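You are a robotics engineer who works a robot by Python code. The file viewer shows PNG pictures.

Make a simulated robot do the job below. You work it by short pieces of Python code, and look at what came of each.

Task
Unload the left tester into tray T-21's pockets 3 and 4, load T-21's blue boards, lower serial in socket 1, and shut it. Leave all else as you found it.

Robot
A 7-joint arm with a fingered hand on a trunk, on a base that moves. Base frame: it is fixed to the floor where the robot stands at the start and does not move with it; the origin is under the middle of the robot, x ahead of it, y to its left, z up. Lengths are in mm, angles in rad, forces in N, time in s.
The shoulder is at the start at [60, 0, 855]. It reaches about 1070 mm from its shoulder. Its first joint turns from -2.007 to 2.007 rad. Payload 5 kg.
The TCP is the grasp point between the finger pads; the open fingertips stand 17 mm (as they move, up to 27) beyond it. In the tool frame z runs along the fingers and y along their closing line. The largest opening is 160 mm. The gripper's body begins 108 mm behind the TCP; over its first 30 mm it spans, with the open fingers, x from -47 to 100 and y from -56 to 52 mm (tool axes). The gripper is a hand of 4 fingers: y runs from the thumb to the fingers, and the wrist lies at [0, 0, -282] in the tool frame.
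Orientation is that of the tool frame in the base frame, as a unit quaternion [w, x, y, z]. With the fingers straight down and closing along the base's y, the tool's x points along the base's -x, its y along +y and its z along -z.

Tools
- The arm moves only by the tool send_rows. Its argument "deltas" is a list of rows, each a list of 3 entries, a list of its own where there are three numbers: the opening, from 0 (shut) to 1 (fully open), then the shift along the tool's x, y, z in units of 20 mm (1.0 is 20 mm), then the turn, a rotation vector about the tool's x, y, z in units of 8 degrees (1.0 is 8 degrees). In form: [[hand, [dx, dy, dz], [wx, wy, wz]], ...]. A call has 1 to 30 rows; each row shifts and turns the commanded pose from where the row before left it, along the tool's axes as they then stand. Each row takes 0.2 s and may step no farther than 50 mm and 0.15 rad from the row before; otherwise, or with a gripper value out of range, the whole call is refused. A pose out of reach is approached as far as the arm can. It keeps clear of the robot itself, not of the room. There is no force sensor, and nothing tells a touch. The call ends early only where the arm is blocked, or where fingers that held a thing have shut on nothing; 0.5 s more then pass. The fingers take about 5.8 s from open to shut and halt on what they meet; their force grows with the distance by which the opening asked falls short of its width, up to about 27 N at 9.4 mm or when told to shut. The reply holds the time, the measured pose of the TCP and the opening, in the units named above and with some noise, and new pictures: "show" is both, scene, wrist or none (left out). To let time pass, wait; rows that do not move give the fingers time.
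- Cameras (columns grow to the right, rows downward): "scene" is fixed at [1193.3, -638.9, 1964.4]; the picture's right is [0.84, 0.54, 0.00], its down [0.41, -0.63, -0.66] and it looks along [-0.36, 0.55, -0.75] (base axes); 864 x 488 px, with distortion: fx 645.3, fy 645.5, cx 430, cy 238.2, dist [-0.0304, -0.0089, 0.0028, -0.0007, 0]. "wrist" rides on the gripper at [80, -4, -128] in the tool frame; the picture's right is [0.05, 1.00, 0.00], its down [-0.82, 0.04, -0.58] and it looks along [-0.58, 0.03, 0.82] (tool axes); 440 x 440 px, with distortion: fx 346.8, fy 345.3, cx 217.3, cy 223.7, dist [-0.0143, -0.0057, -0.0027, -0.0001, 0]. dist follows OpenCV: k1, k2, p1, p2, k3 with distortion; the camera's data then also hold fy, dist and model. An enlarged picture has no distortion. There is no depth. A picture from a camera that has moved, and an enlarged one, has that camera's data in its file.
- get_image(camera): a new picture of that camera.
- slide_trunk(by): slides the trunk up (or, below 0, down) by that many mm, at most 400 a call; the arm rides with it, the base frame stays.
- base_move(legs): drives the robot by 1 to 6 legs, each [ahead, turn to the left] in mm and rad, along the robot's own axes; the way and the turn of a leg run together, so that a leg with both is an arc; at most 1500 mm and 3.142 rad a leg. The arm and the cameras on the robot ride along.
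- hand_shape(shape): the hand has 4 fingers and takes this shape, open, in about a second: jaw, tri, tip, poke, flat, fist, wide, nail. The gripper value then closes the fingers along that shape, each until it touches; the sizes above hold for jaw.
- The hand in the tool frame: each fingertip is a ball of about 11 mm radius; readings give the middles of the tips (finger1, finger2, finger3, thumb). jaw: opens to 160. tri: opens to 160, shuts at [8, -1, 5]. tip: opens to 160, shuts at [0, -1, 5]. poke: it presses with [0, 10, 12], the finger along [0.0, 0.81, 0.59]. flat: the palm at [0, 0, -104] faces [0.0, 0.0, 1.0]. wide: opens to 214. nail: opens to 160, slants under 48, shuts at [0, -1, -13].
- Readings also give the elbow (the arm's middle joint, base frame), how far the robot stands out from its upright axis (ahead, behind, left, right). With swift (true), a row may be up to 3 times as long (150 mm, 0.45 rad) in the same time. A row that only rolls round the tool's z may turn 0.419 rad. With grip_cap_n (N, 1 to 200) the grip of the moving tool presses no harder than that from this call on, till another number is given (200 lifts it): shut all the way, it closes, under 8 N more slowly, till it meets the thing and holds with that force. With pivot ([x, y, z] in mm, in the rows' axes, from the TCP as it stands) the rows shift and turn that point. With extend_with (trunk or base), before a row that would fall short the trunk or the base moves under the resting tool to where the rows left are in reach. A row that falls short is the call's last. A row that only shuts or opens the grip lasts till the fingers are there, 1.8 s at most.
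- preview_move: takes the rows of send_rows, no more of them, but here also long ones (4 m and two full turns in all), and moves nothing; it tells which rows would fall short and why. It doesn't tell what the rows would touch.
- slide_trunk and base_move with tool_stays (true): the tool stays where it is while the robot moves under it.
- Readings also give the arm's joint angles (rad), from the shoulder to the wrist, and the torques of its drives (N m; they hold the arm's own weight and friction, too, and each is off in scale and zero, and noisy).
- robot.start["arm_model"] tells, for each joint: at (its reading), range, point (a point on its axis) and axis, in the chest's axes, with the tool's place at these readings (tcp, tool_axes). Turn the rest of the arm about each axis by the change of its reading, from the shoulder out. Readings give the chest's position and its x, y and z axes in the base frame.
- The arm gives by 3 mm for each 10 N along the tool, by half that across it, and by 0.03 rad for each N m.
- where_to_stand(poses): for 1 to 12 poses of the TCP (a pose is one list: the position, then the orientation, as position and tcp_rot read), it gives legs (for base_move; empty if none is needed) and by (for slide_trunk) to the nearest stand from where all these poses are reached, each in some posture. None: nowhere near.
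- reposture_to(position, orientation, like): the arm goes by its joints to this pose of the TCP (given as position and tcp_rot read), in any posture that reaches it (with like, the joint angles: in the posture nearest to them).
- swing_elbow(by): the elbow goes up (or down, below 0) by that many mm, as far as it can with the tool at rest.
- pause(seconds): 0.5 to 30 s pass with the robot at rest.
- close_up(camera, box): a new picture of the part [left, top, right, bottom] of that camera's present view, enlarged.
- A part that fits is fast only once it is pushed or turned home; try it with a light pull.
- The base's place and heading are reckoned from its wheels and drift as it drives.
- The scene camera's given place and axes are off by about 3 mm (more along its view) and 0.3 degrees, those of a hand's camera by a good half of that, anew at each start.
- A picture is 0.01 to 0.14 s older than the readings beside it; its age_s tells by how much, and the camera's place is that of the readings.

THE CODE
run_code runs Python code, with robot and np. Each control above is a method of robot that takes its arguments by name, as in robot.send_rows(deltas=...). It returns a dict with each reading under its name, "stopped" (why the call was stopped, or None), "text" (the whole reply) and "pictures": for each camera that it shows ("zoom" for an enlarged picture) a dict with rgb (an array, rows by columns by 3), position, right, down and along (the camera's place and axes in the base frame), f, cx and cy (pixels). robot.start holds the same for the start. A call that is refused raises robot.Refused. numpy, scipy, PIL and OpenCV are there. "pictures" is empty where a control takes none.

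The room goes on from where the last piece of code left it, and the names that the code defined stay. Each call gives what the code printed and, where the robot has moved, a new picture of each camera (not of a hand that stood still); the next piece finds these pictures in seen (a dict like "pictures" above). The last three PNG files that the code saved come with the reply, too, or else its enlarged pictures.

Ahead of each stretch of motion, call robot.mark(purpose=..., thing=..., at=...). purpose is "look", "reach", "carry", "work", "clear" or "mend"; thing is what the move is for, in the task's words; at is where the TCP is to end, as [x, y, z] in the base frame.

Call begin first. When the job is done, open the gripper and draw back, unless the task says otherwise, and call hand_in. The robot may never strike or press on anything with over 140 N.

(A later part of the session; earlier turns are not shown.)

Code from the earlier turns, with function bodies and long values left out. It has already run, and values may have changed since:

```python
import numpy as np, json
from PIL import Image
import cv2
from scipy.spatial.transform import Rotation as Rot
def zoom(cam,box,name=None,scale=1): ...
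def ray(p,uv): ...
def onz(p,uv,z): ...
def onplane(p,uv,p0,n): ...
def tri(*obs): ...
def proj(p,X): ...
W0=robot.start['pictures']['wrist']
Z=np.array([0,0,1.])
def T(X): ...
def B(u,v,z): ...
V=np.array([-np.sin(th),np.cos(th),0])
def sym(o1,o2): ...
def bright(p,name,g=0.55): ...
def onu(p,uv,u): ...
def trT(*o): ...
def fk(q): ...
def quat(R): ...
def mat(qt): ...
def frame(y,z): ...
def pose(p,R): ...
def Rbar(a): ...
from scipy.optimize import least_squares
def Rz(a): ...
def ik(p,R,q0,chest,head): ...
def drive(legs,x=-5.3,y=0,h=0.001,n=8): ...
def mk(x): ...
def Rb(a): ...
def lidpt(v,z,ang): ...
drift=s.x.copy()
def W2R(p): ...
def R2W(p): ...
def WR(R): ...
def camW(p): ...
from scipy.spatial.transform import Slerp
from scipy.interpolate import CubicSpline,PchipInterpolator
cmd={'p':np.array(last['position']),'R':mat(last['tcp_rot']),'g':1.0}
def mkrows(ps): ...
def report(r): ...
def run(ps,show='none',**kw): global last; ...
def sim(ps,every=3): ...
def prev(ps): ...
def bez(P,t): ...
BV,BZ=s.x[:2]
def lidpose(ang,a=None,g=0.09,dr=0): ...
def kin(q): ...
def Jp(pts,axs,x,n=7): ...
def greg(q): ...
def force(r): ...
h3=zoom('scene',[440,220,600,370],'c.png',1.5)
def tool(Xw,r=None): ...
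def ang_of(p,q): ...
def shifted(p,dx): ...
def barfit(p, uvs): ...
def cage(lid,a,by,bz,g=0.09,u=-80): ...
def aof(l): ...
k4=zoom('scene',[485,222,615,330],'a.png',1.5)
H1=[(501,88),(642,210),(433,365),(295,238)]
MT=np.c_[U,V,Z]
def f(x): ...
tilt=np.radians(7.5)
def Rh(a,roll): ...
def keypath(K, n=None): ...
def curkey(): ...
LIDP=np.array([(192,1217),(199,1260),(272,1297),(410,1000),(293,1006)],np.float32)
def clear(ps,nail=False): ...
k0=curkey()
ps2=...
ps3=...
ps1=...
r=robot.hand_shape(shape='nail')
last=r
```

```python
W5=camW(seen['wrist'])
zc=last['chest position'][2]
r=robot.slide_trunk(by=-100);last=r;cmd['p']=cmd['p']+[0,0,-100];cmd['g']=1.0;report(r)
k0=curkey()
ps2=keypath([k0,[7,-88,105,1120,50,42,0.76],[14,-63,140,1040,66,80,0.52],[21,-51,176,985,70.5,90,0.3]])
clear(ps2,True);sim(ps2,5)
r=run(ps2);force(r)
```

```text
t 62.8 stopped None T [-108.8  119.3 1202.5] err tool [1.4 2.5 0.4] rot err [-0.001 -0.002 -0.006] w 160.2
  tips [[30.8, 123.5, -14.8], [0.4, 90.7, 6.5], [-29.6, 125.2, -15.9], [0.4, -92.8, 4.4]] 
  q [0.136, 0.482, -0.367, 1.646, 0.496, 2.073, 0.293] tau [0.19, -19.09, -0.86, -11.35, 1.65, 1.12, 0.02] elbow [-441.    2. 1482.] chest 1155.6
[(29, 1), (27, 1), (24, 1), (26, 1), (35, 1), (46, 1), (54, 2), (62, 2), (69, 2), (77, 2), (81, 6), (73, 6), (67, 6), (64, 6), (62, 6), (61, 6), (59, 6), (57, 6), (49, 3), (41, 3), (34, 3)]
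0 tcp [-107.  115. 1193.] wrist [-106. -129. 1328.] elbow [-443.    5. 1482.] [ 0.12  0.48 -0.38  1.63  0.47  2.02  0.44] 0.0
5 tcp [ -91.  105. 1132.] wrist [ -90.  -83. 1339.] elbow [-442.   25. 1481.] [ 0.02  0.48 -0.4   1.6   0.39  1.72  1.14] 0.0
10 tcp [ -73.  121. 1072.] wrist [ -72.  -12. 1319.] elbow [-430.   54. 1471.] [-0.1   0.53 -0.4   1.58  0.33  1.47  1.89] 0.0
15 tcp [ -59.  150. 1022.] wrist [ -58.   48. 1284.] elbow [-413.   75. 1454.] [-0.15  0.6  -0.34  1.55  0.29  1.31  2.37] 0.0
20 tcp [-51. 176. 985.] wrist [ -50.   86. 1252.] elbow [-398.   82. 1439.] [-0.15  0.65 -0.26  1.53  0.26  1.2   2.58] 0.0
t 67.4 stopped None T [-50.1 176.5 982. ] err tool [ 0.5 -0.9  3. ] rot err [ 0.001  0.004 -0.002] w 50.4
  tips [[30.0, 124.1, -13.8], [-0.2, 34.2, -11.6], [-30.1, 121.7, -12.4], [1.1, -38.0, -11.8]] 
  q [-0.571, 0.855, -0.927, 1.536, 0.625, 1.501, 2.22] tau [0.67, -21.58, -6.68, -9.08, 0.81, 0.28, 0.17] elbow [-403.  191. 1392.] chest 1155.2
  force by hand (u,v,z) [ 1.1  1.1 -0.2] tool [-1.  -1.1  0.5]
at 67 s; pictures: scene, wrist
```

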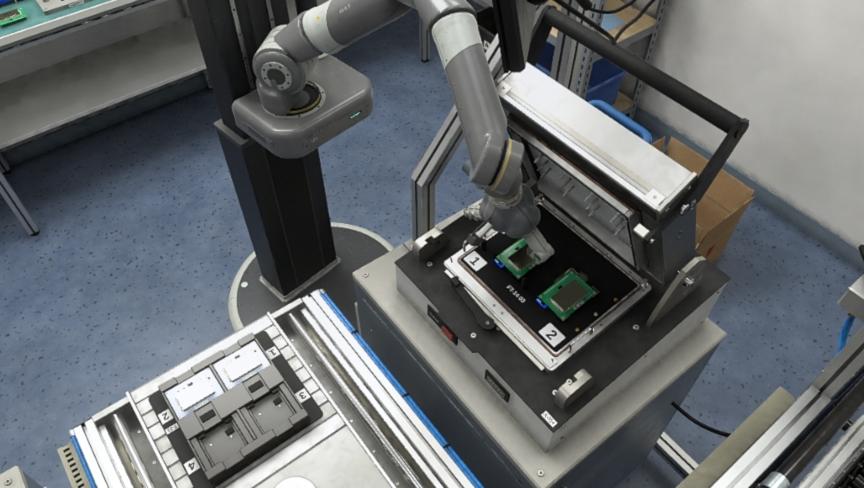

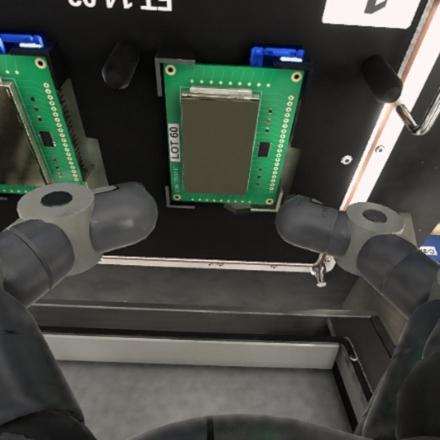

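```python
W6=camW(seen['wrist'])
g1=camW(zoom('wrist',[140,40,320,220],'a.png',2.5));bright(g1,'a.png',0.7)
g2=camW(zoom('wrist',[80,100,380,300],'b.png',2.5));bright(g2,'b.png',0.6)
g3=zoom('scene',[440,130,600,290],'c.png',1.5);bright(g3,'c.png',0.7)
```

```text
at 67 s; pictures: a.png, b.png, c.png
```

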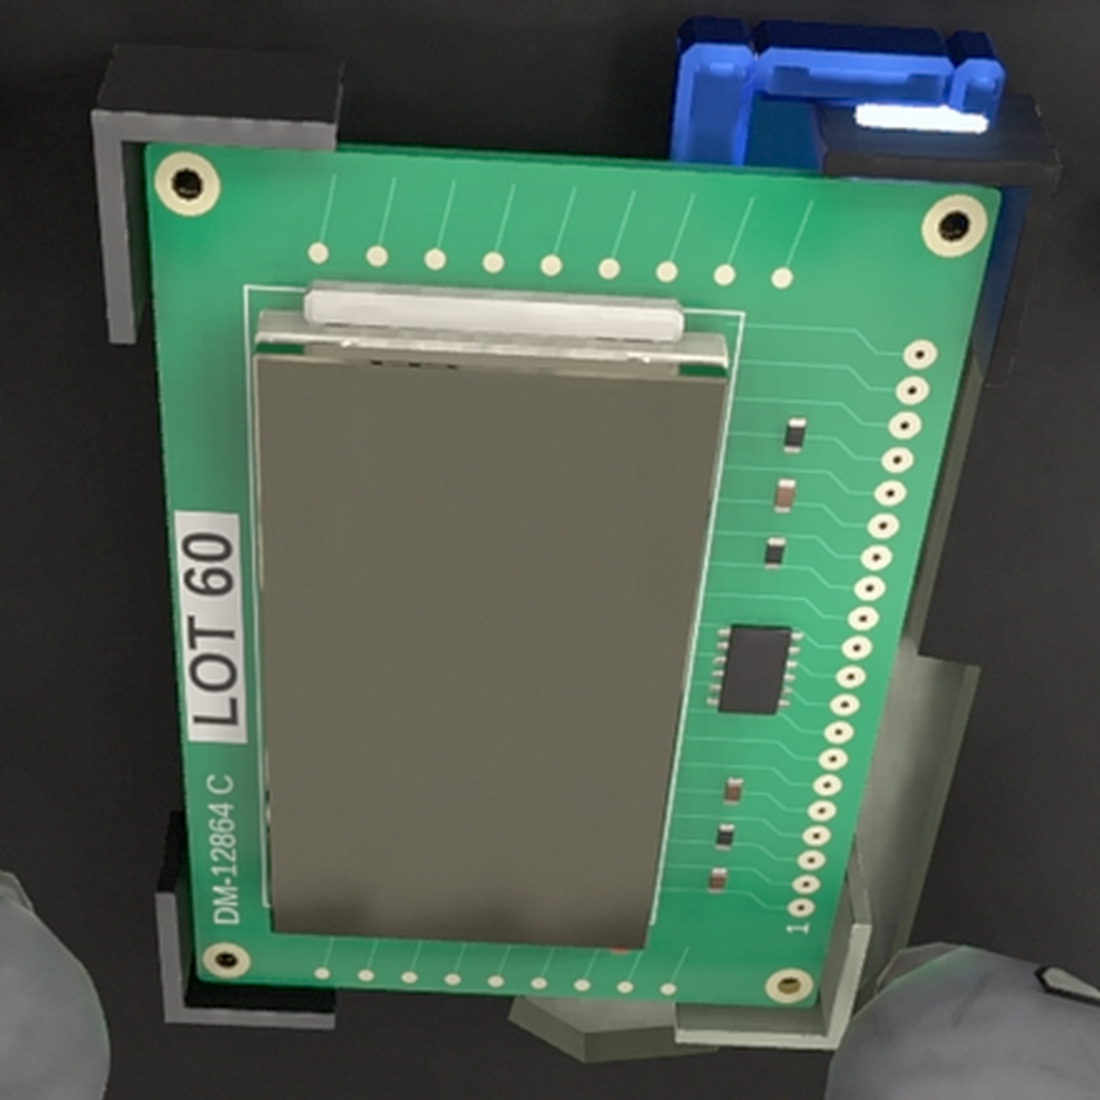

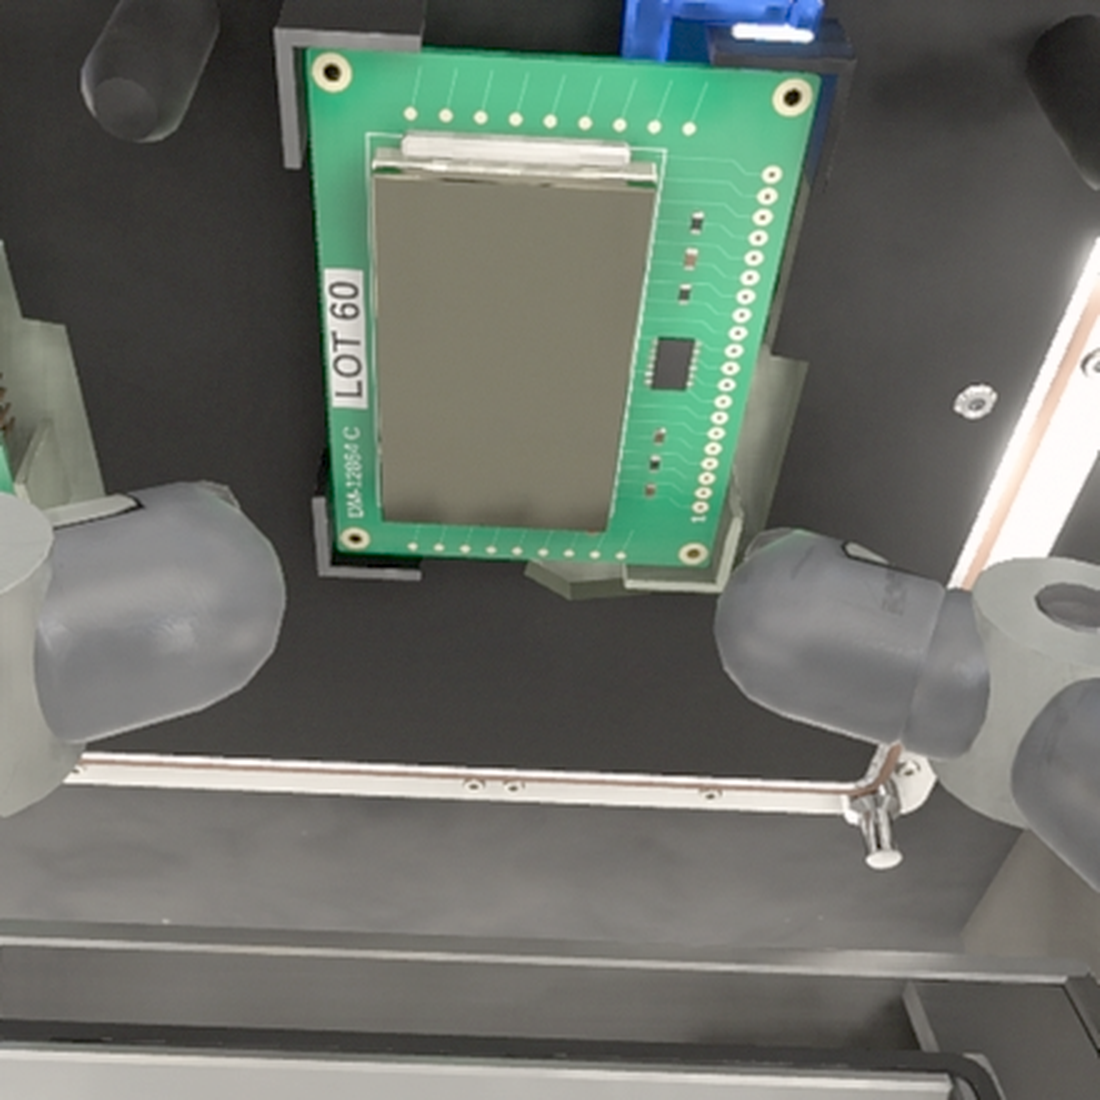

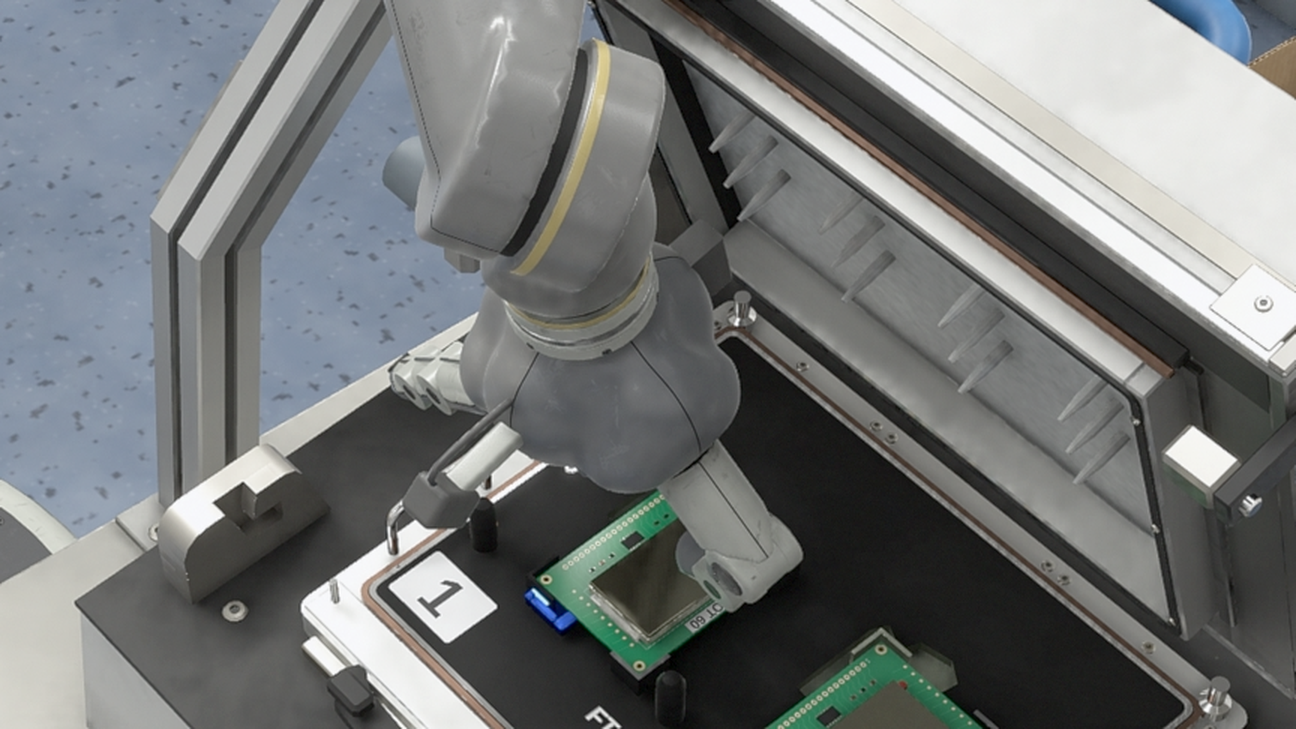

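```python
HL=np.array([[-31.5,43,0],[31.5,43,0],[31.5,-43,0],[-31.5,-43,0]],float)
def refine(p,uv,rad):
    # centre of the pale ring round a hole; uv and rad in shown pixels
    s=p.get('scale',1);im=cv2.resize(p['rgb'],None,fx=s,fy=s,interpolation=cv2.INTER_CUBIC).astype(float)
    x0,y0=int(uv[0]),int(uv[1]);R=int(rad)
    xa,ya=max(0,x0-R),max(0,y0-R)
    c=im[ya:y0+R+1,xa:x0+R+1,0]
    yy,xx=np.mgrid[:c.shape[0],:c.shape[1]];rr=np.hypot(xx+xa-x0,yy+ya-y0)
    thr=(np.percentile(c[rr<R*0.8],90)+np.median(c[(rr>R*0.85)&(rr<R)]))/2
    m=((c>thr)&(rr<R)).astype(np.uint8)
    cs,_=cv2.findContours(m,cv2.RETR_EXTERNAL,cv2.CHAIN_APPROX_NONE);k=max(cs,key=cv2.contourArea)
    (ex,ey),ab,_=cv2.fitEllipse(k);return np.array([ex+xa,ey+ya])
def pnp(p,uvs,c0,rv0=(0,0,0),pts=None,fixtilt=False):
    pts=HL if pts is None else np.array(pts,float)
    def f(x):
        rv=np.r_[rv0[:2],x[5]] if fixtilt else x[3:]
        return (proj(p,pts@(MT@Rot.from_rotvec(rv).as_matrix()).T+B(*x[:3]))-np.array(uvs)).ravel()
    s=least_squares(f,np.r_[c0,rv0]);print('pose T',np.round(s.x[:3],2),'deg',np.round(np.degrees(s.x[3:]),2),'res',round(np.abs(s.fun).max(),2))
    return B(*s.x[:3]),MT@Rot.from_rotvec(s.x[3:]).as_matrix()
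uvs=[refine(g1,uv,rd) for uv,rd in [((789,986),27),((226,960),28),((187,184),39),((954,226),40)]];print(uvs)
G1=pnp(g1,uvs,[-60,200,915],(0.13,0,0))
for a,b in zip(uvs,H1): print(trT((g1,a),(k4,b)))
for a,b in [((646,949),(516,129)),((273,932),(604,205)),((256,363),(447,320)),((724,381),(359,243))]:
    x,e=tri((g1,a),(k4,b));print('disp',G1[1].T@(x-G1[0]),e, G1[1].T@(onplane(g1,a,G1[0]+G1[1][:,2]*6.7,G1[1][:,2])-G1[0]))
for a in [(260,311),(727,335)]: print('disp base',G1[1].T@(onplane(g1,a,G1[0],G1[1][:,2])-G1[0]))
print('handle top rear',trT((W6,(421,128)),(k4,(200,52))),'handle foot',trT((W6,(401,106)),(k4,(207,100))),'post',trT((W6,(114,78)),(k4,(481,382))),'post2',trT((W6,(393,93)),(k4,(202,124))),'screw',trT((W6,(346,160)),(k4,(333,71))))
pR=R2W(last['position']);RR=Rz(-drift[3])@mat(last['tcp_rot'])
im=cv2.resize(g2['rgb'],None,fx=2.5,fy=2.5,interpolation=cv2.INTER_CUBIC);im=(255*(im/255.)**0.6).astype(np.uint8)
for tip in (last['fingertips'][1],last['fingertips'][3]):
    c=pR+RR@np.array(tip);d=c-g2['position'];d/=np.linalg.norm(d);e1=np.cross(d,[0,0,1]);e1/=np.linalg.norm(e1);e2=np.cross(d,e1)
    P=proj(g2,[c+11.05*(e1*np.cos(t)+e2*np.sin(t)) for t in np.linspace(0,6.3,60)]);cv2.polylines(im,[P.astype(np.int32)],True,(255,0,0),1)
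Image.fromarray(im).save('a.png')
print('lid check',proj(W5,[B(-146,192.5,1217),B(-190,199,1260),B(-172.6,172.6,1226.4)]))
```

```text
[array([788.643, 985.378]), array([226.263, 959.725]), array([186.986, 183.814]), array([953.768, 225.641])]
pose T [-55.41 196.87 919.55] deg [7.42 0.02 0.24] res 0.08
(array([-89.5, 244.3, 923.1]), [2.2, 2.2])
(array([-24.9, 242.3, 925.4]), [2.2, 2.2])
(array([-24.2, 153.7, 918.6]), [1.8, 1.8])
(array([-84.5, 150.7, 923.2]), [1.8, 1.8])
disp [-15.575  36.431   4.56 ] [1.9, 1.9] [-14.003  32.399   6.7  ]
disp [24.695 34.958  6.689] [2.1, 2.1] [25.548 32.409  6.7  ]
disp [ 25.101 -31.649  11.069] [1.7, 1.7] [ 25.624 -31.314   6.7  ]
disp [-13.176 -32.786  12.043] [1.7, 1.7] [-13.562 -31.904   6.7  ]
disp base [ 25.816 -32.547   0.   ]
disp base [-14.171 -32.625  -0.   ]
handle top rear (array([-190.6,  207.5,  879.1]), [0.5, 0.5]) handle foot (array([-212.4,  236.7,  812.3]), [1.6, 1.6]) post (array([ -1.5, 149.1, 936.4]), [2.4, 2.4]) post2 (array([-128.2,  149.3,  935.8]), [3.0, 3.0]) screw (array([-139.4,  220.1,  903.3]), [2.2, 2.2])
lid check [[283.763 174.404]
 [226.87  232.201]
 [284.222 221.032]]
at 67 s; pictures: a.png
```

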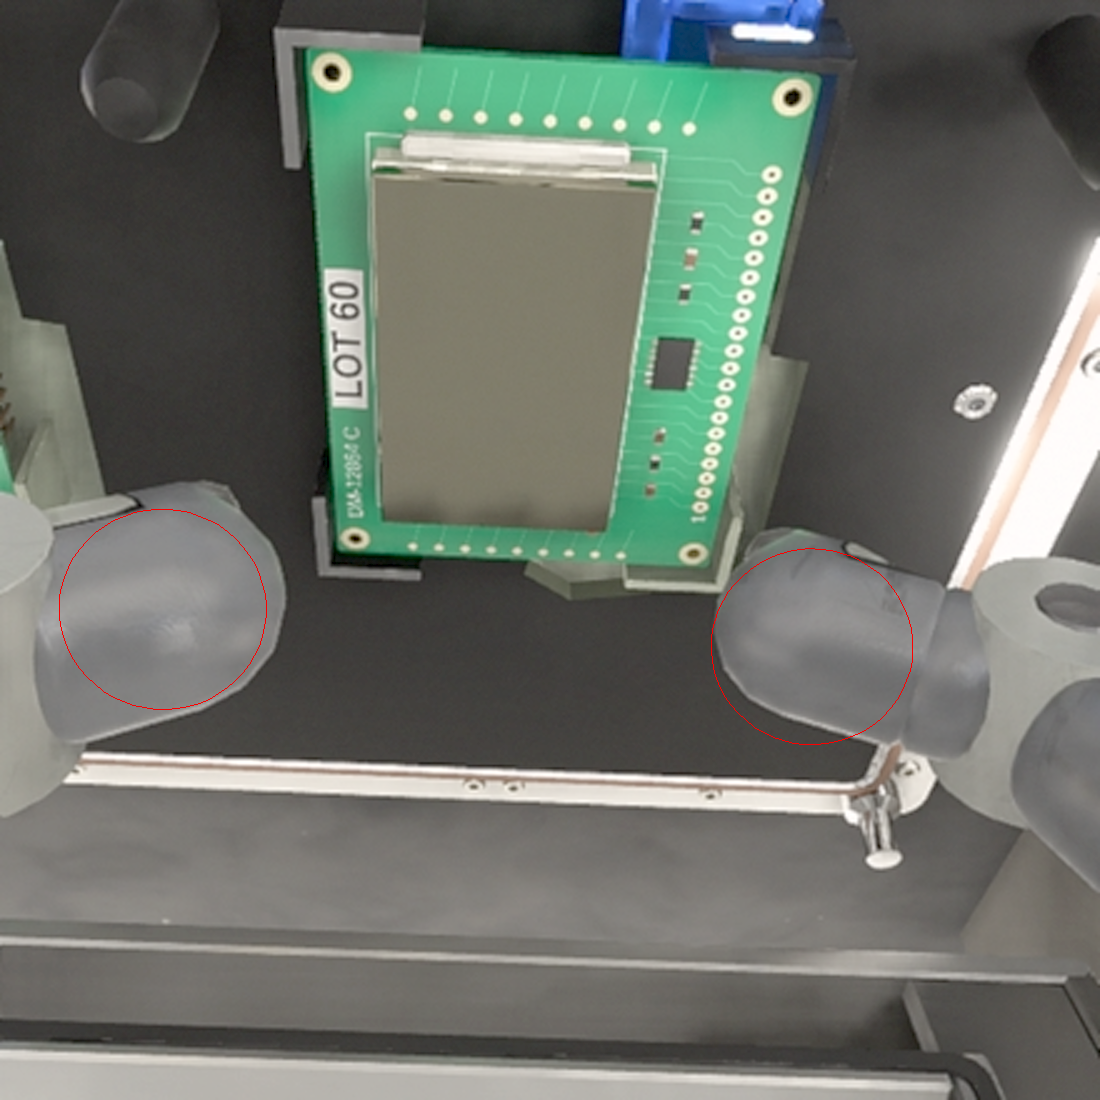

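```python
print('rear foot',sym((h3,(476,81)),(h3,(994,554))),'front foot',sym((h3,(376,151)),(h3,(888,643))),'top',sym((h3,(462,48)),(h3,(989,529))),sym((h3,(385,102)),(h3,(903,600))))
g4=camW(zoom('wrist',[330,30,440,180],'a.png',2));bright(g4,'a.png',1.2)
for u in (-155,-160,-165): print(u,onu(W6,(401,106),u),onu(W6,(418,127),u),onu(k4,(207,100),u),onu(k4,(200,52),u))
print('screw on frame',trT((W6,(380,149)),(k4,(276,50))))
```

```text
rear foot (array([157.925, 181.367, 902.741]), 0.2) front foot (array([158.4  , 123.501, 894.687]), 0.2) top (array([158.244, 170.74 , 931.575]), 0.1) (array([158.239, 125.884, 925.278]), 1.3)
-155 [-155.     176.03   900.937] [-155.     171.665  925.168] [-155.     178.338  906.966] [-155.     173.151  933.746]
-160 [-160.     181.437  892.957] [-160.     176.872  918.295] [-160.     183.299  898.993] [-160.     178.072  925.975]
-165 [-165.     186.843  884.977] [-165.     182.078  911.422] [-165.     188.259  891.02 ] [-165.     182.994  918.205]
screw on frame (array([-170.5,  225.3,  883.3]), [1.9, 1.9])
at 67 s; pictures: a.png
```

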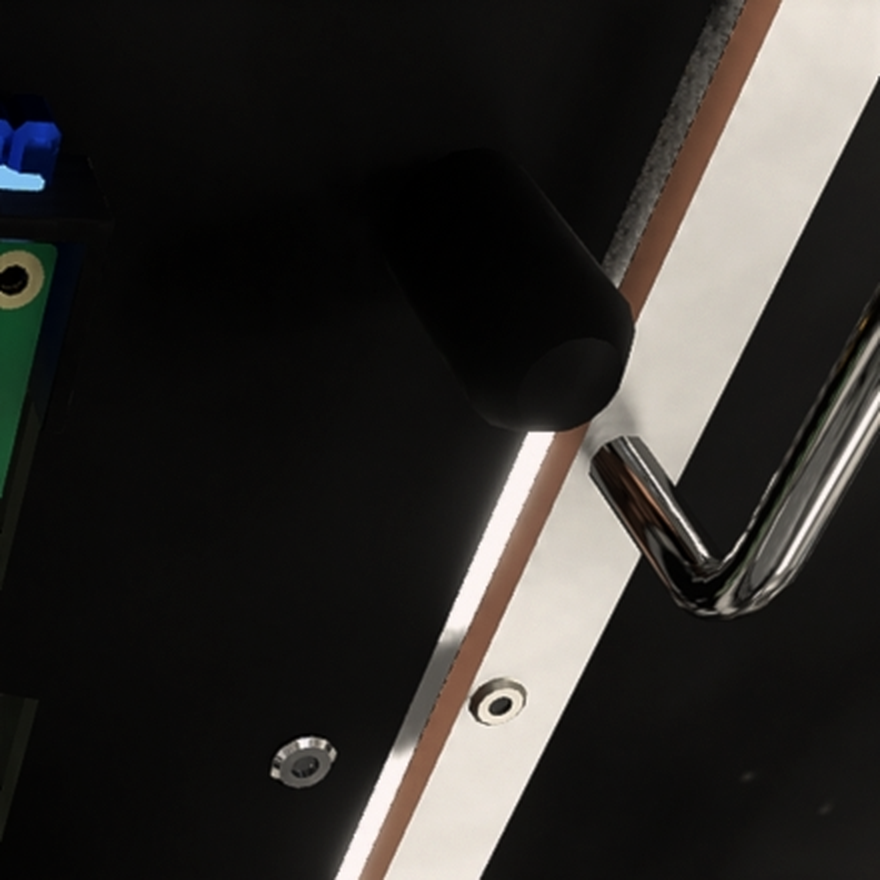

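```python
def Rx(d): return Rot.from_rotvec([np.radians(d),0,0]).as_matrix()
def Ry(d): return Rot.from_rotvec([0,np.radians(d),0]).as_matrix()
PC=np.array([0.3,-1.0,-11.7])
def grasp(G,h,xt=2.0,g=0.3,dv=0):
    R=G[1]@MT.T@Rh(78,90)@Rx(-xt);c=G[0]+G[1]@np.array([5.85,1.0+dv,h]);return (W2R(c-R@PC),WR(R),g)
r=robot.swing_elbow(by=48);last=r;report(r)
off=np.array(last['position'])-cmd['p'];print(off)
cmd['p']=cmd['p']+off*0.8
ps=[]
pa,Ra=cmd['p'].copy(),cmd['R'].copy();pe,Re,_=grasp(G1,25)
sl=Slerp([0,1],Rot.from_matrix([Ra,Re]))
for t in (0.12,0.32,0.55,0.76,0.92,1): ps.append((pa+(pe-pa)*t,sl(t).as_matrix(),0.3))
sim(ps+[grasp(G1,14)])
assert T(last['elbow'])[1]<110
r=run(ps);force(r)
g1=camW(zoom('wrist',[80,80,380,380],'a.png',2.5));bright(g1,'a.png',0.7)
```

```text
t 68.8 stopped None T [-50.5 175.  982.2] err tool [ 1.9 -0.5  2.3] rot err [ 0.004  0.004 -0.001] w 48.8
  tips [[29.7, 125.4, -14.7], [-0.2, 34.2, -11.6], [-29.6, 125.6, -15.1], [0.1, -37.5, -13.0]] 
  q [-0.215, 0.668, -0.351, 1.538, 0.319, 1.215, 2.536] tau [-0.29, -22.14, -2.19, -11.3, 0.86, 0.33, 0.17] elbow [-399.   97. 1438.] chest 1155.5
[ 0.112 -1.151 -2.766]
0 tcp [-51. 178. 977.] wrist [ -48.   88. 1244.] elbow [-395.   93. 1434.] [-0.2   0.68 -0.32  1.53  0.31  1.21  2.55] 0.0
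3 tcp [-51. 193. 945.] wrist [ -42.  103. 1212.] elbow [-379.   92. 1418.] [-0.17  0.73 -0.25  1.51  0.3   1.16  2.59] 0.0
6 tcp [-51. 200. 923.] wrist [ -40.  110. 1189.] elbow [-368.   90. 1408.] [-0.14  0.77 -0.2   1.51  0.29  1.12  2.61] 0.0
t 70.4 stopped None T [-51.1 200.7 934.1] err tool [-1.9  0.1  0.1] rot err [ 0.001  0.003 -0.005] w 48.8
  tips [[29.7, 125.4, -14.7], [-0.2, 34.2, -11.6], [-29.6, 125.6, -15.1], [0.1, -37.5, -13.0]] 
  q [-0.229, 0.766, -0.33, 1.501, 0.36, 1.187, 2.541] tau [-0.28, -22.92, -2.08, -10.79, 0.66, 0.29, 0.23] elbow [-375.  110. 1408.] chest 1155.5
  force by hand (u,v,z) [ 1.   1.4 -0.6] tool [-1.1 -1.   1. ]
at 70 s; pictures: scene, wrist, a.png
```

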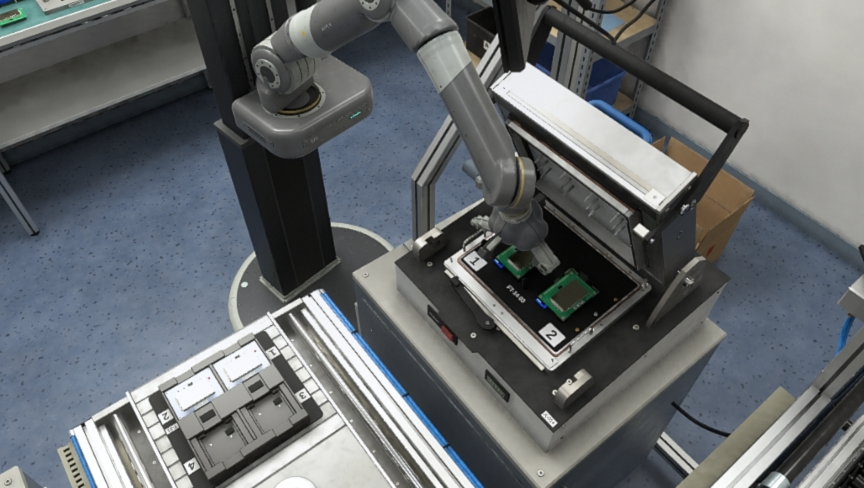

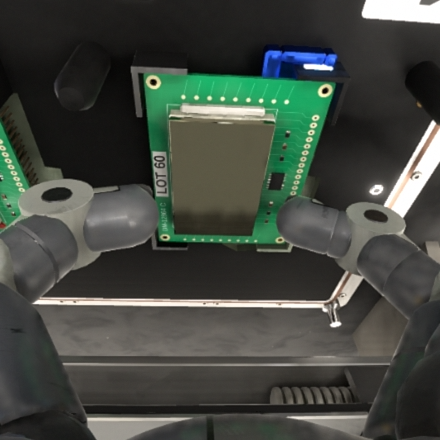

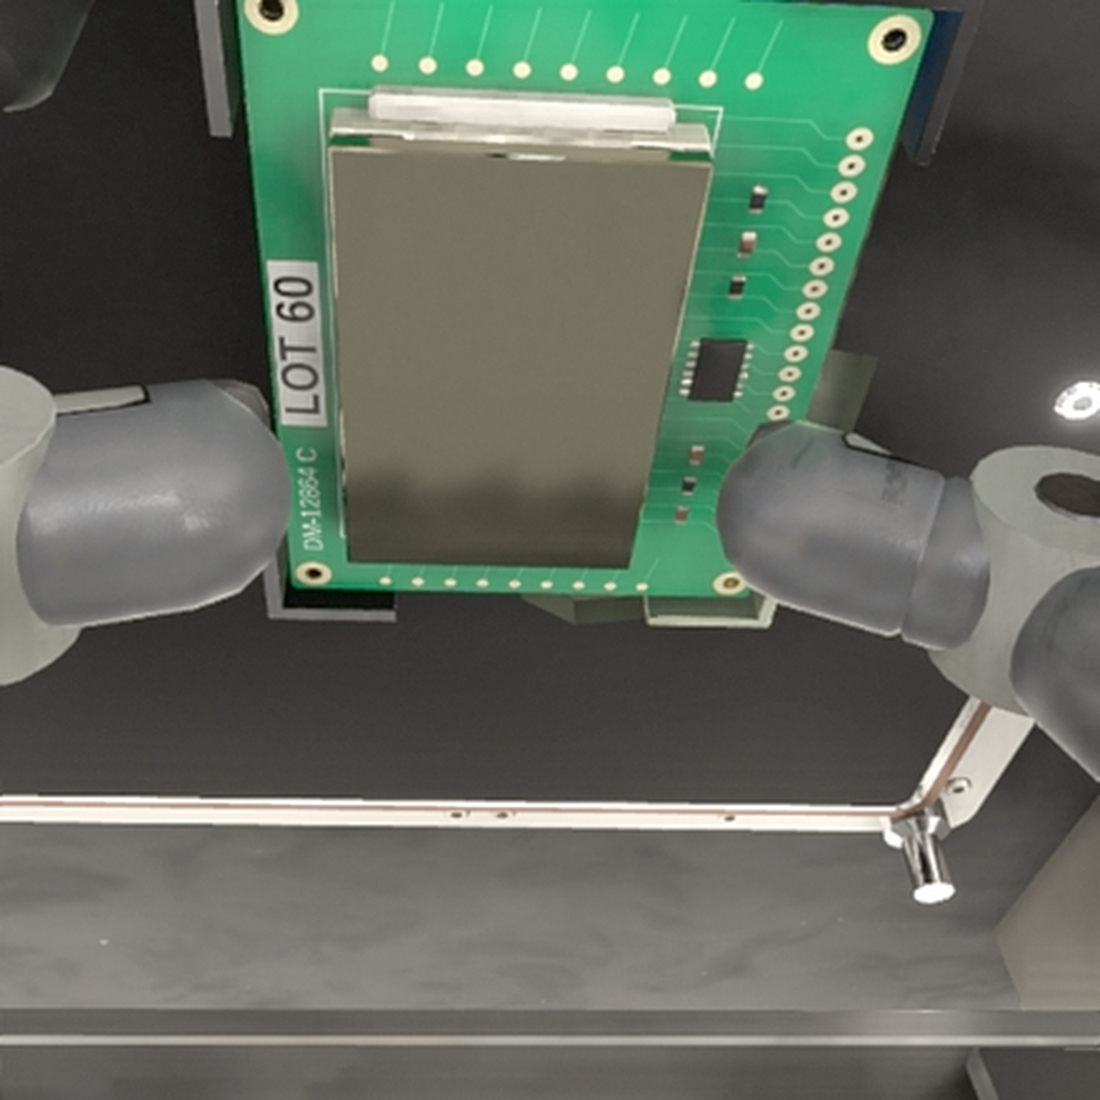

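```python
# camera pose in the tool frame, averaged over the readings so far
def camtool(p,r):
    R=mat(r['tcp_rot']);return R.T@(np.array(p['position'])-r['position']),R.T@np.c_[p['right'],p['down'],p['along']]
CT=[camtool(W0,robot.start)]
for i in range(12):
    r=robot.get_image(camera='wrist')
    if i==0: print(list(r.keys()))
    p=r['pictures']['wrist']
    if i<4: print(p['position'],p['along'],r.get('position'),r.get('tcp_rot'),r.get('fingertips'))
print(CT[0]);print(camtool(seen['wrist'],last))
```

```text
['stopped', 'text', 'taken', 'pictures']
[ 868.6   77.9 1027.4] [ 0.215  0.787 -0.578] None None None
[ 868.6   77.9 1027.4] [ 0.215  0.787 -0.578] None None None
[ 868.6   77.9 1027.4] [ 0.215  0.787 -0.578] None None None
[ 868.6   77.9 1027.4] [ 0.215  0.787 -0.578] None None None
(array([  78.457,   -4.843, -126.357]), array([[ 0.049, -0.817, -0.575],
       [ 0.999,  0.04 ,  0.028],
       [ 0.   , -0.575,  0.818]]))
(array([  81.603,   -5.727, -126.409]), array([[ 0.051, -0.814, -0.578],
       [ 0.999,  0.042,  0.029],
       [ 0.001, -0.579,  0.816]]))
at 70 s; pictures: none, as the robot has not moved
```

```python
Rc=Rot.from_matrix([CT[0][1],camtool(seen['wrist'],last)[1]]).mean().as_matrix()
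PCAM=np.array([80,-4,-128.])
def toolpose(p):
    # tool pose (world) implied by a wrist picture's camera pose
    R=Rot.from_matrix(np.c_[p['right'],p['down'],p['along']]).as_matrix()@Rc.T;return p['position']-R@PCAM,R
def measure(G,name='a.png',use=(0,1,2,3),box=None,fixtilt=False,search=0,quiet=False):
    w=camW(robot.get_image(camera='wrist')['pictures']['wrist'])
    P=HL@G[1].T+G[0]
    if box is None:
        uv=proj(w,P);c=(uv.min(0)+uv.max(0))/2;h=(uv.max(0)-uv.min(0)).max()/2+32
        box=[int(max(0,c[0]-h)),int(max(0,c[1]-h)),int(min(440,c[0]+h)),int(min(440,c[1]+h))]
    p=camW(zoom('wrist',box,None,2.5));uvs=[]
    im=cv2.resize(p['rgb'],None,fx=2.5,fy=2.5,interpolation=cv2.INTER_CUBIC);im=(255*(im/255.)**0.7).astype(np.uint8)
    for i in use:
        uv=proj(p,P[i])[0];rad=np.linalg.norm(proj(p,P[i]+G[1][:,0]*3.35)[0]-uv)
        for k in range(3): uv=refine(p,uv,rad)
        uvs.append(uv);cv2.drawMarker(im,tuple(int(round(a)) for a in uv),(255,0,0),0,12,1)
    Image.fromarray(im).save(name)
    Gn=pnp(p,uvs,T(G[0]),Rot.from_matrix(MT.T@G[1]).as_rotvec(),HL[list(use)],fixtilt)
    tp,tR=toolpose(p)
    print('  pinch in board',np.round(Gn[1].T@(tp+tR@PC-Gn[0]),2),'rel rot',np.round(np.degrees(Rot.from_matrix((Gn[1]@MT.T@Rh(78,90)).T@tR).as_rotvec()),2),'cam-tcp vs reading',np.round(MT.T@(tp-R2W(last['position'])),1),'vs cmd',np.round(MT.T@(tp-R2W(cmd['p'])),1))
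    return Gn,p
G1b,p=measure(G1)
```

```text
pose T [-55.21 197.91 917.97] deg [7.44 0.01 0.26] res 0.5
  pinch in board [ 7.16  1.09 25.28] rel rot [-1.94  0.08 -0.32] cam-tcp vs reading [ 1.6 -0.8 -1.9] vs cmd [ 1.5  1.1 -1.3]
at 70 s; pictures: a.png
```

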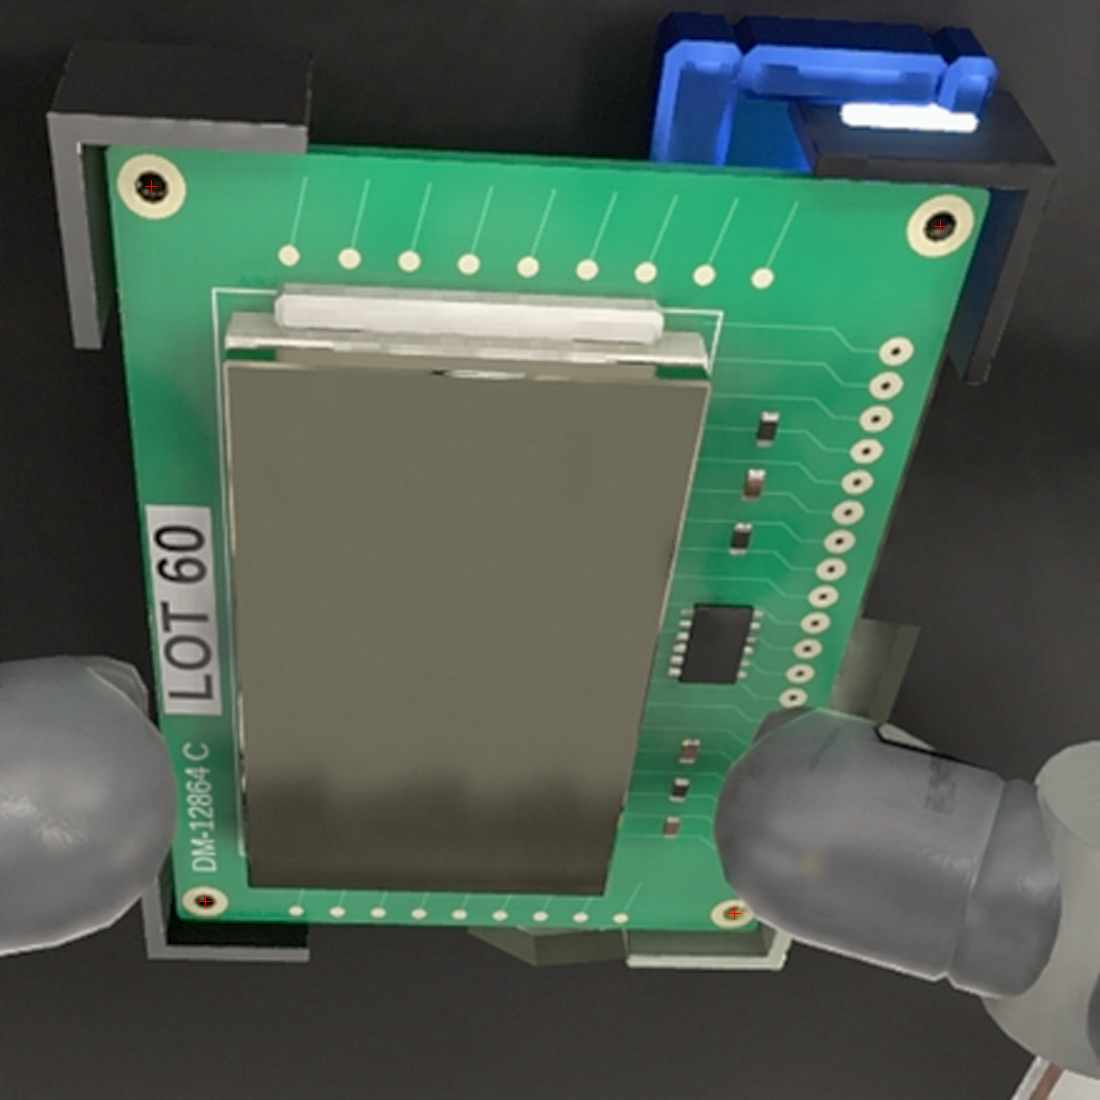

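```python
def relmove(d,rv=(0,0,0),g=None,ts=(0.4,0.8,1.0),piv=None):
    # d in world axes; rv in degrees about the tool's axes, about the pinch point
    pa,Ra,ga=cmd['p'].copy(),cmd['R'].copy(),cmd['g'];g=ga if g is None else g;out=[];piv=PC if piv is None else piv
    for t in ts:
        R=Ra@Rot.from_rotvec(np.radians(rv)*t).as_matrix()
        out.append((pa+Ra@piv-R@piv+Rz(drift[3])@np.array(d)*t,R,g))
    return out
r=run(relmove(G1b[1]@[-1.9,0,-10.6],(0,0,0.3),0.275));force(r)
G1c,p=measure(G1b,use=(1,2,3),fixtilt=True)
g3=zoom('scene',[500,230,580,290],'c.png',1.5);bright(g3,'c.png',0.7)
g3=zoom('scene',[450,205,530,265],'b.png',1.5);bright(g3,'b.png',0.7)
```

```text
t 71.4 stopped None T [-52.5 201.1 922.4] err tool [-0.7 -0.4  0.9] rot err [-0.     0.003  0.002] w 41.2
  tips [[29.9, 122.5, -13.2], [-0.1, 30.6, -12.2], [-29.9, 121.4, -11.4], [0.3, -35.4, -14.0]] 
  q [-0.232, 0.778, -0.328, 1.511, 0.379, 1.162, 2.545] tau [0.09, -23.57, -2.1, -10.29, 0.69, 0.27, 0.08] elbow [-375.  111. 1404.] chest 1155.5
  force by hand (u,v,z) [0.5 0.9 0.1] tool [-0.9 -0.5  0.2]
pose T [-55.14 198.54 918.54] deg [8.23 0.01 0.14] res 0.27
  pinch in board [ 5.17  0.68 14.91] rel rot [-1.95  0.98  0.21] cam-tcp vs reading [1.2 0.1 0. ] vs cmd [ 1.5  1.  -0.6]
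at 71 s; pictures: scene, wrist, a.png, c.png, b.png
```

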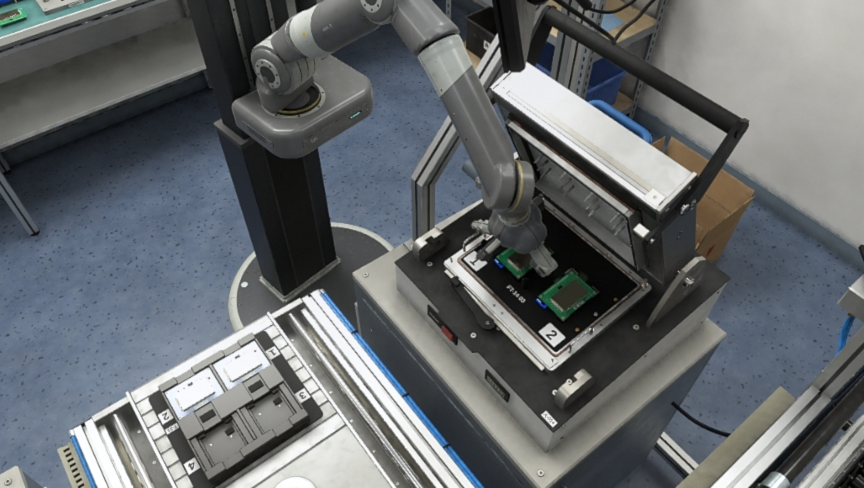

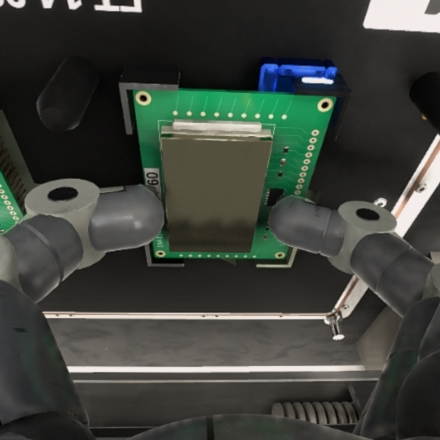

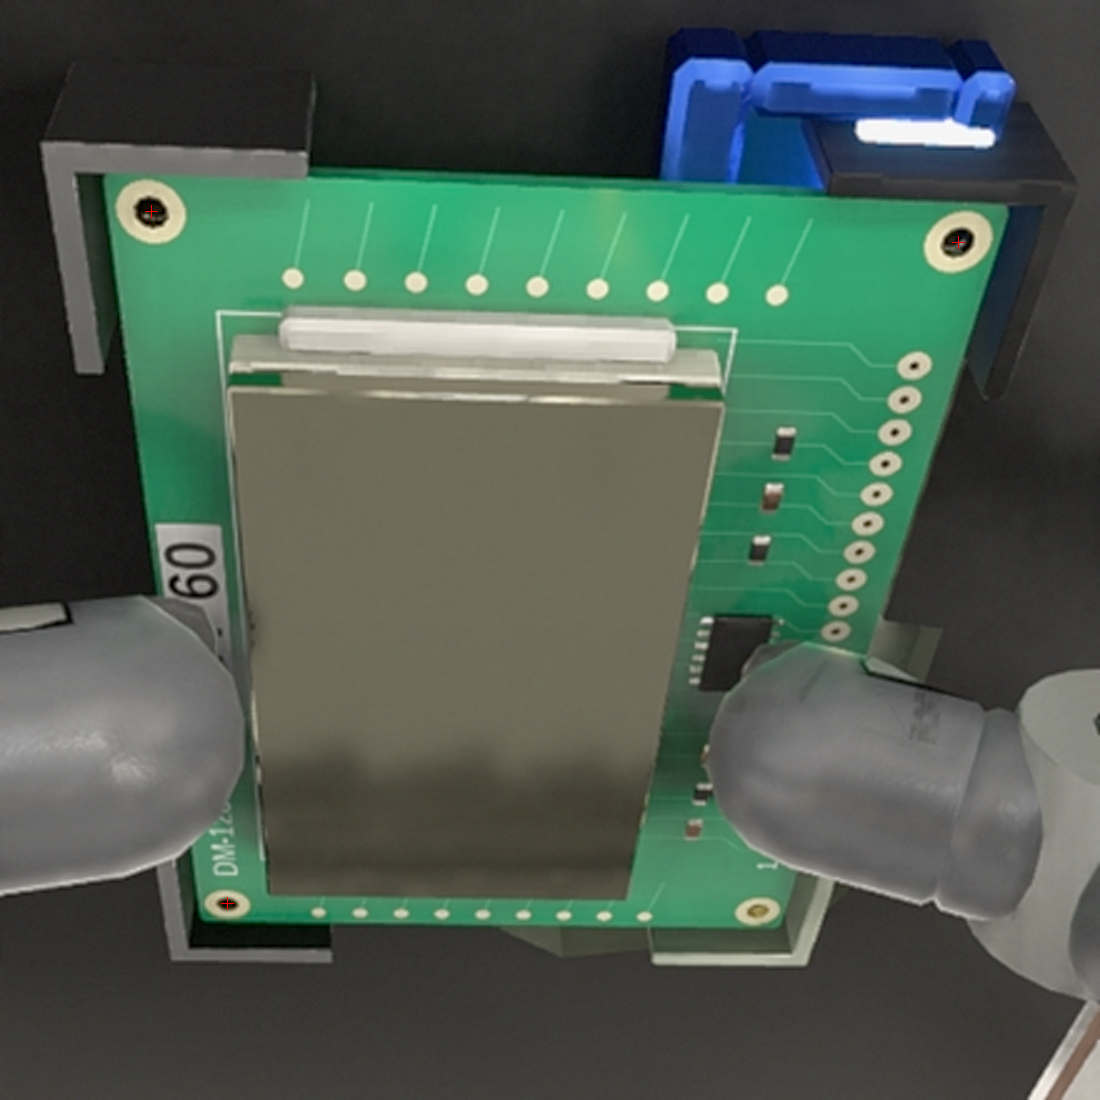

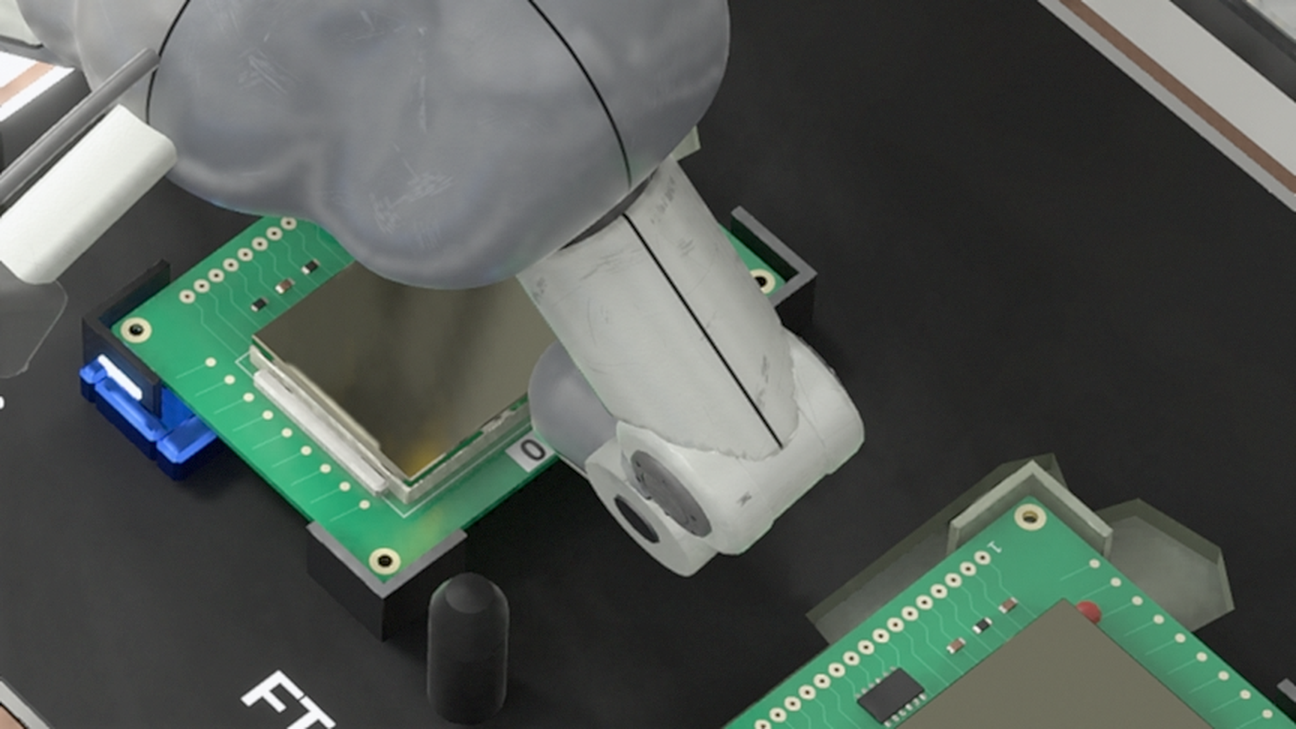

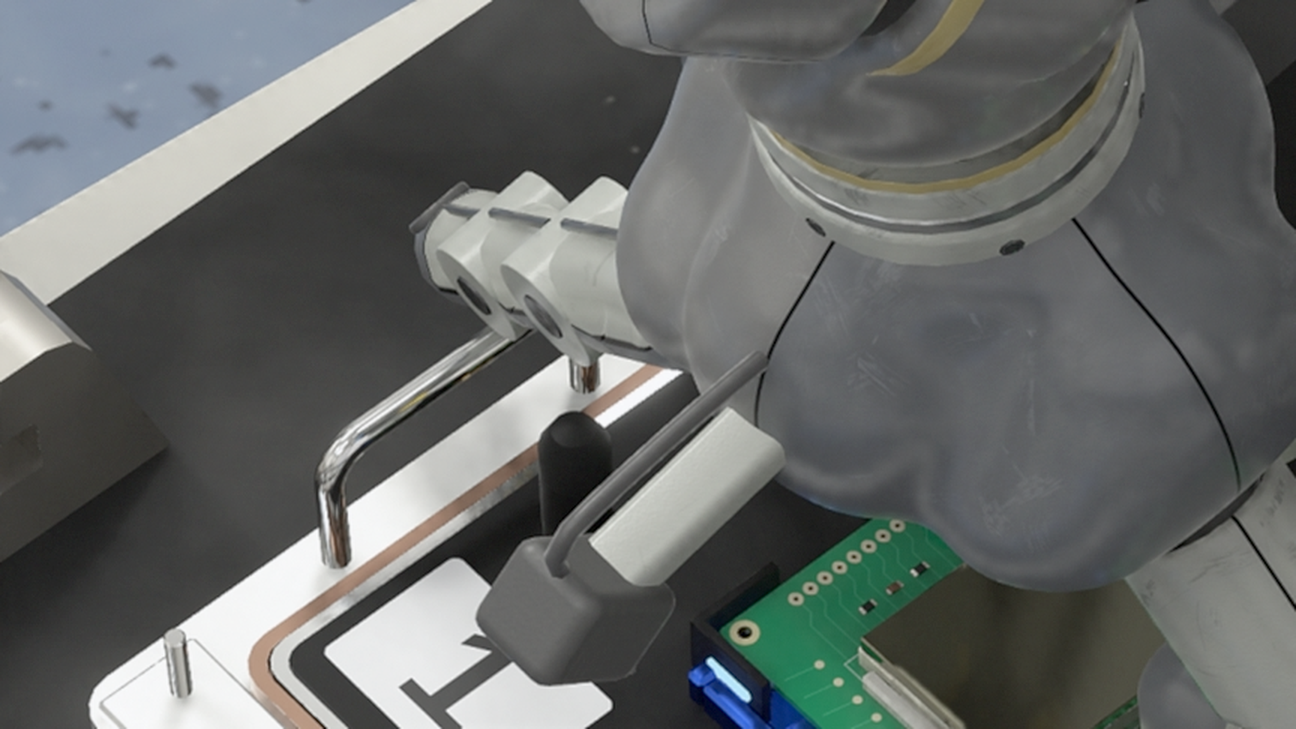

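```python
def pnp(p,uvs,c0,rv0=(0,0,0),pts=None,fixtilt=False):
    pts=HL if pts is None else np.array(pts,float)
    def rvf(x): return np.r_[rv0[:2],x[5]] if fixtilt else x[3:]
    def f(x): return (proj(p,pts@(MT@Rot.from_rotvec(rvf(x)).as_matrix()).T+B(*x[:3]))-np.array(uvs)).ravel()
    s=least_squares(f,np.r_[c0,rv0]);print('pose T',np.round(s.x[:3],2),'deg',np.round(np.degrees(rvf(s.x)),2),'res',round(np.abs(s.fun).max(),2))
    return B(*s.x[:3]),MT@Rot.from_rotvec(rvf(s.x)).as_matrix()
G1c,p=measure(G1b)
r=run(relmove(G1b[1]@[1.2,0,-1.6],ts=(1,)));force(r)
G1c,p=measure(G1c,'b.png')
r=run(relmove([0,0,0],g=0,ts=(1,)),grip_cap_n=8);force(r)
G1c,p=measure(G1c)
```

```text
pose T [-55.14 198.52 918.55] deg [ 7.4  -0.02  0.13] res 0.12
  pinch in board [ 5.18  0.48 14.9 ] rel rot [-1.98  0.14  0.2 ] cam-tcp vs reading [1.2 0.1 0. ] vs cmd [ 1.5  1.  -0.6]
t 72.0 stopped None T [-51.1 200.1 921.3] err tool [ 0.3 -0.6  0. ] rot err [ 0.002  0.003 -0.001] w 42.2
  tips [[30.1, 124.5, -14.9], [0.6, 32.3, -11.7], [-29.4, 125.0, -15.3], [0.3, -35.4, -14.0]] 
  q [-0.229, 0.782, -0.328, 1.51, 0.382, 1.159, 2.543] tau [0.71, -23.08, -2.03, -10.56, 0.68, 0.14, 0.09] elbow [-372.  112. 1405.] chest 1155.5
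  force by hand (u,v,z) [ 1.3  0.8 -0.6] tool [-0.6 -1.4  0.8]
pose T [-56.62 197.64 919.54] deg [7.49 0.02 0.24] res 0.08
  pinch in board [ 6.78 -0.02 13.39] rel rot [-1.84  0.07  0.13] cam-tcp vs reading [-0.1 -0.1  0.6] vs cmd [ 0.5 -0.3  0.4]
t 73.1 stopped None T [-52.3 200.1 921.4] err tool [ 0.3  0.6 -0. ] rot err [0.003 0.003 0.001] w 33.6
  tips [[30.1, 121.1, -11.8], [-0.4, 25.4, -13.2], [-30.1, 118.4, -9.5], [0.1, -30.0, -13.3]] 
  q [-0.23, 0.78, -0.328, 1.51, 0.38, 1.161, 2.545] tau [-0.42, -22.12, -2.45, -10.84, 0.72, -0.17, 0.09] elbow [-371.  112. 1404.] chest 1155.6
  force by hand (u,v,z) [ 2.9  1.8 -2.7] tool [-0.8 -3.   3. ]
pose T [-56.93 196.63 918.95] deg [7.4  0.05 0.07] res 0.19
  pinch in board [ 6.73  0.08 14.09] rel rot [-1.91  0.12  0.13] cam-tcp vs reading [ 0.7 -1.1  0.6] vs cmd [ 0.1 -1.4  0.5]
at 73 s; pictures: scene, wrist, b.png, a.png
```

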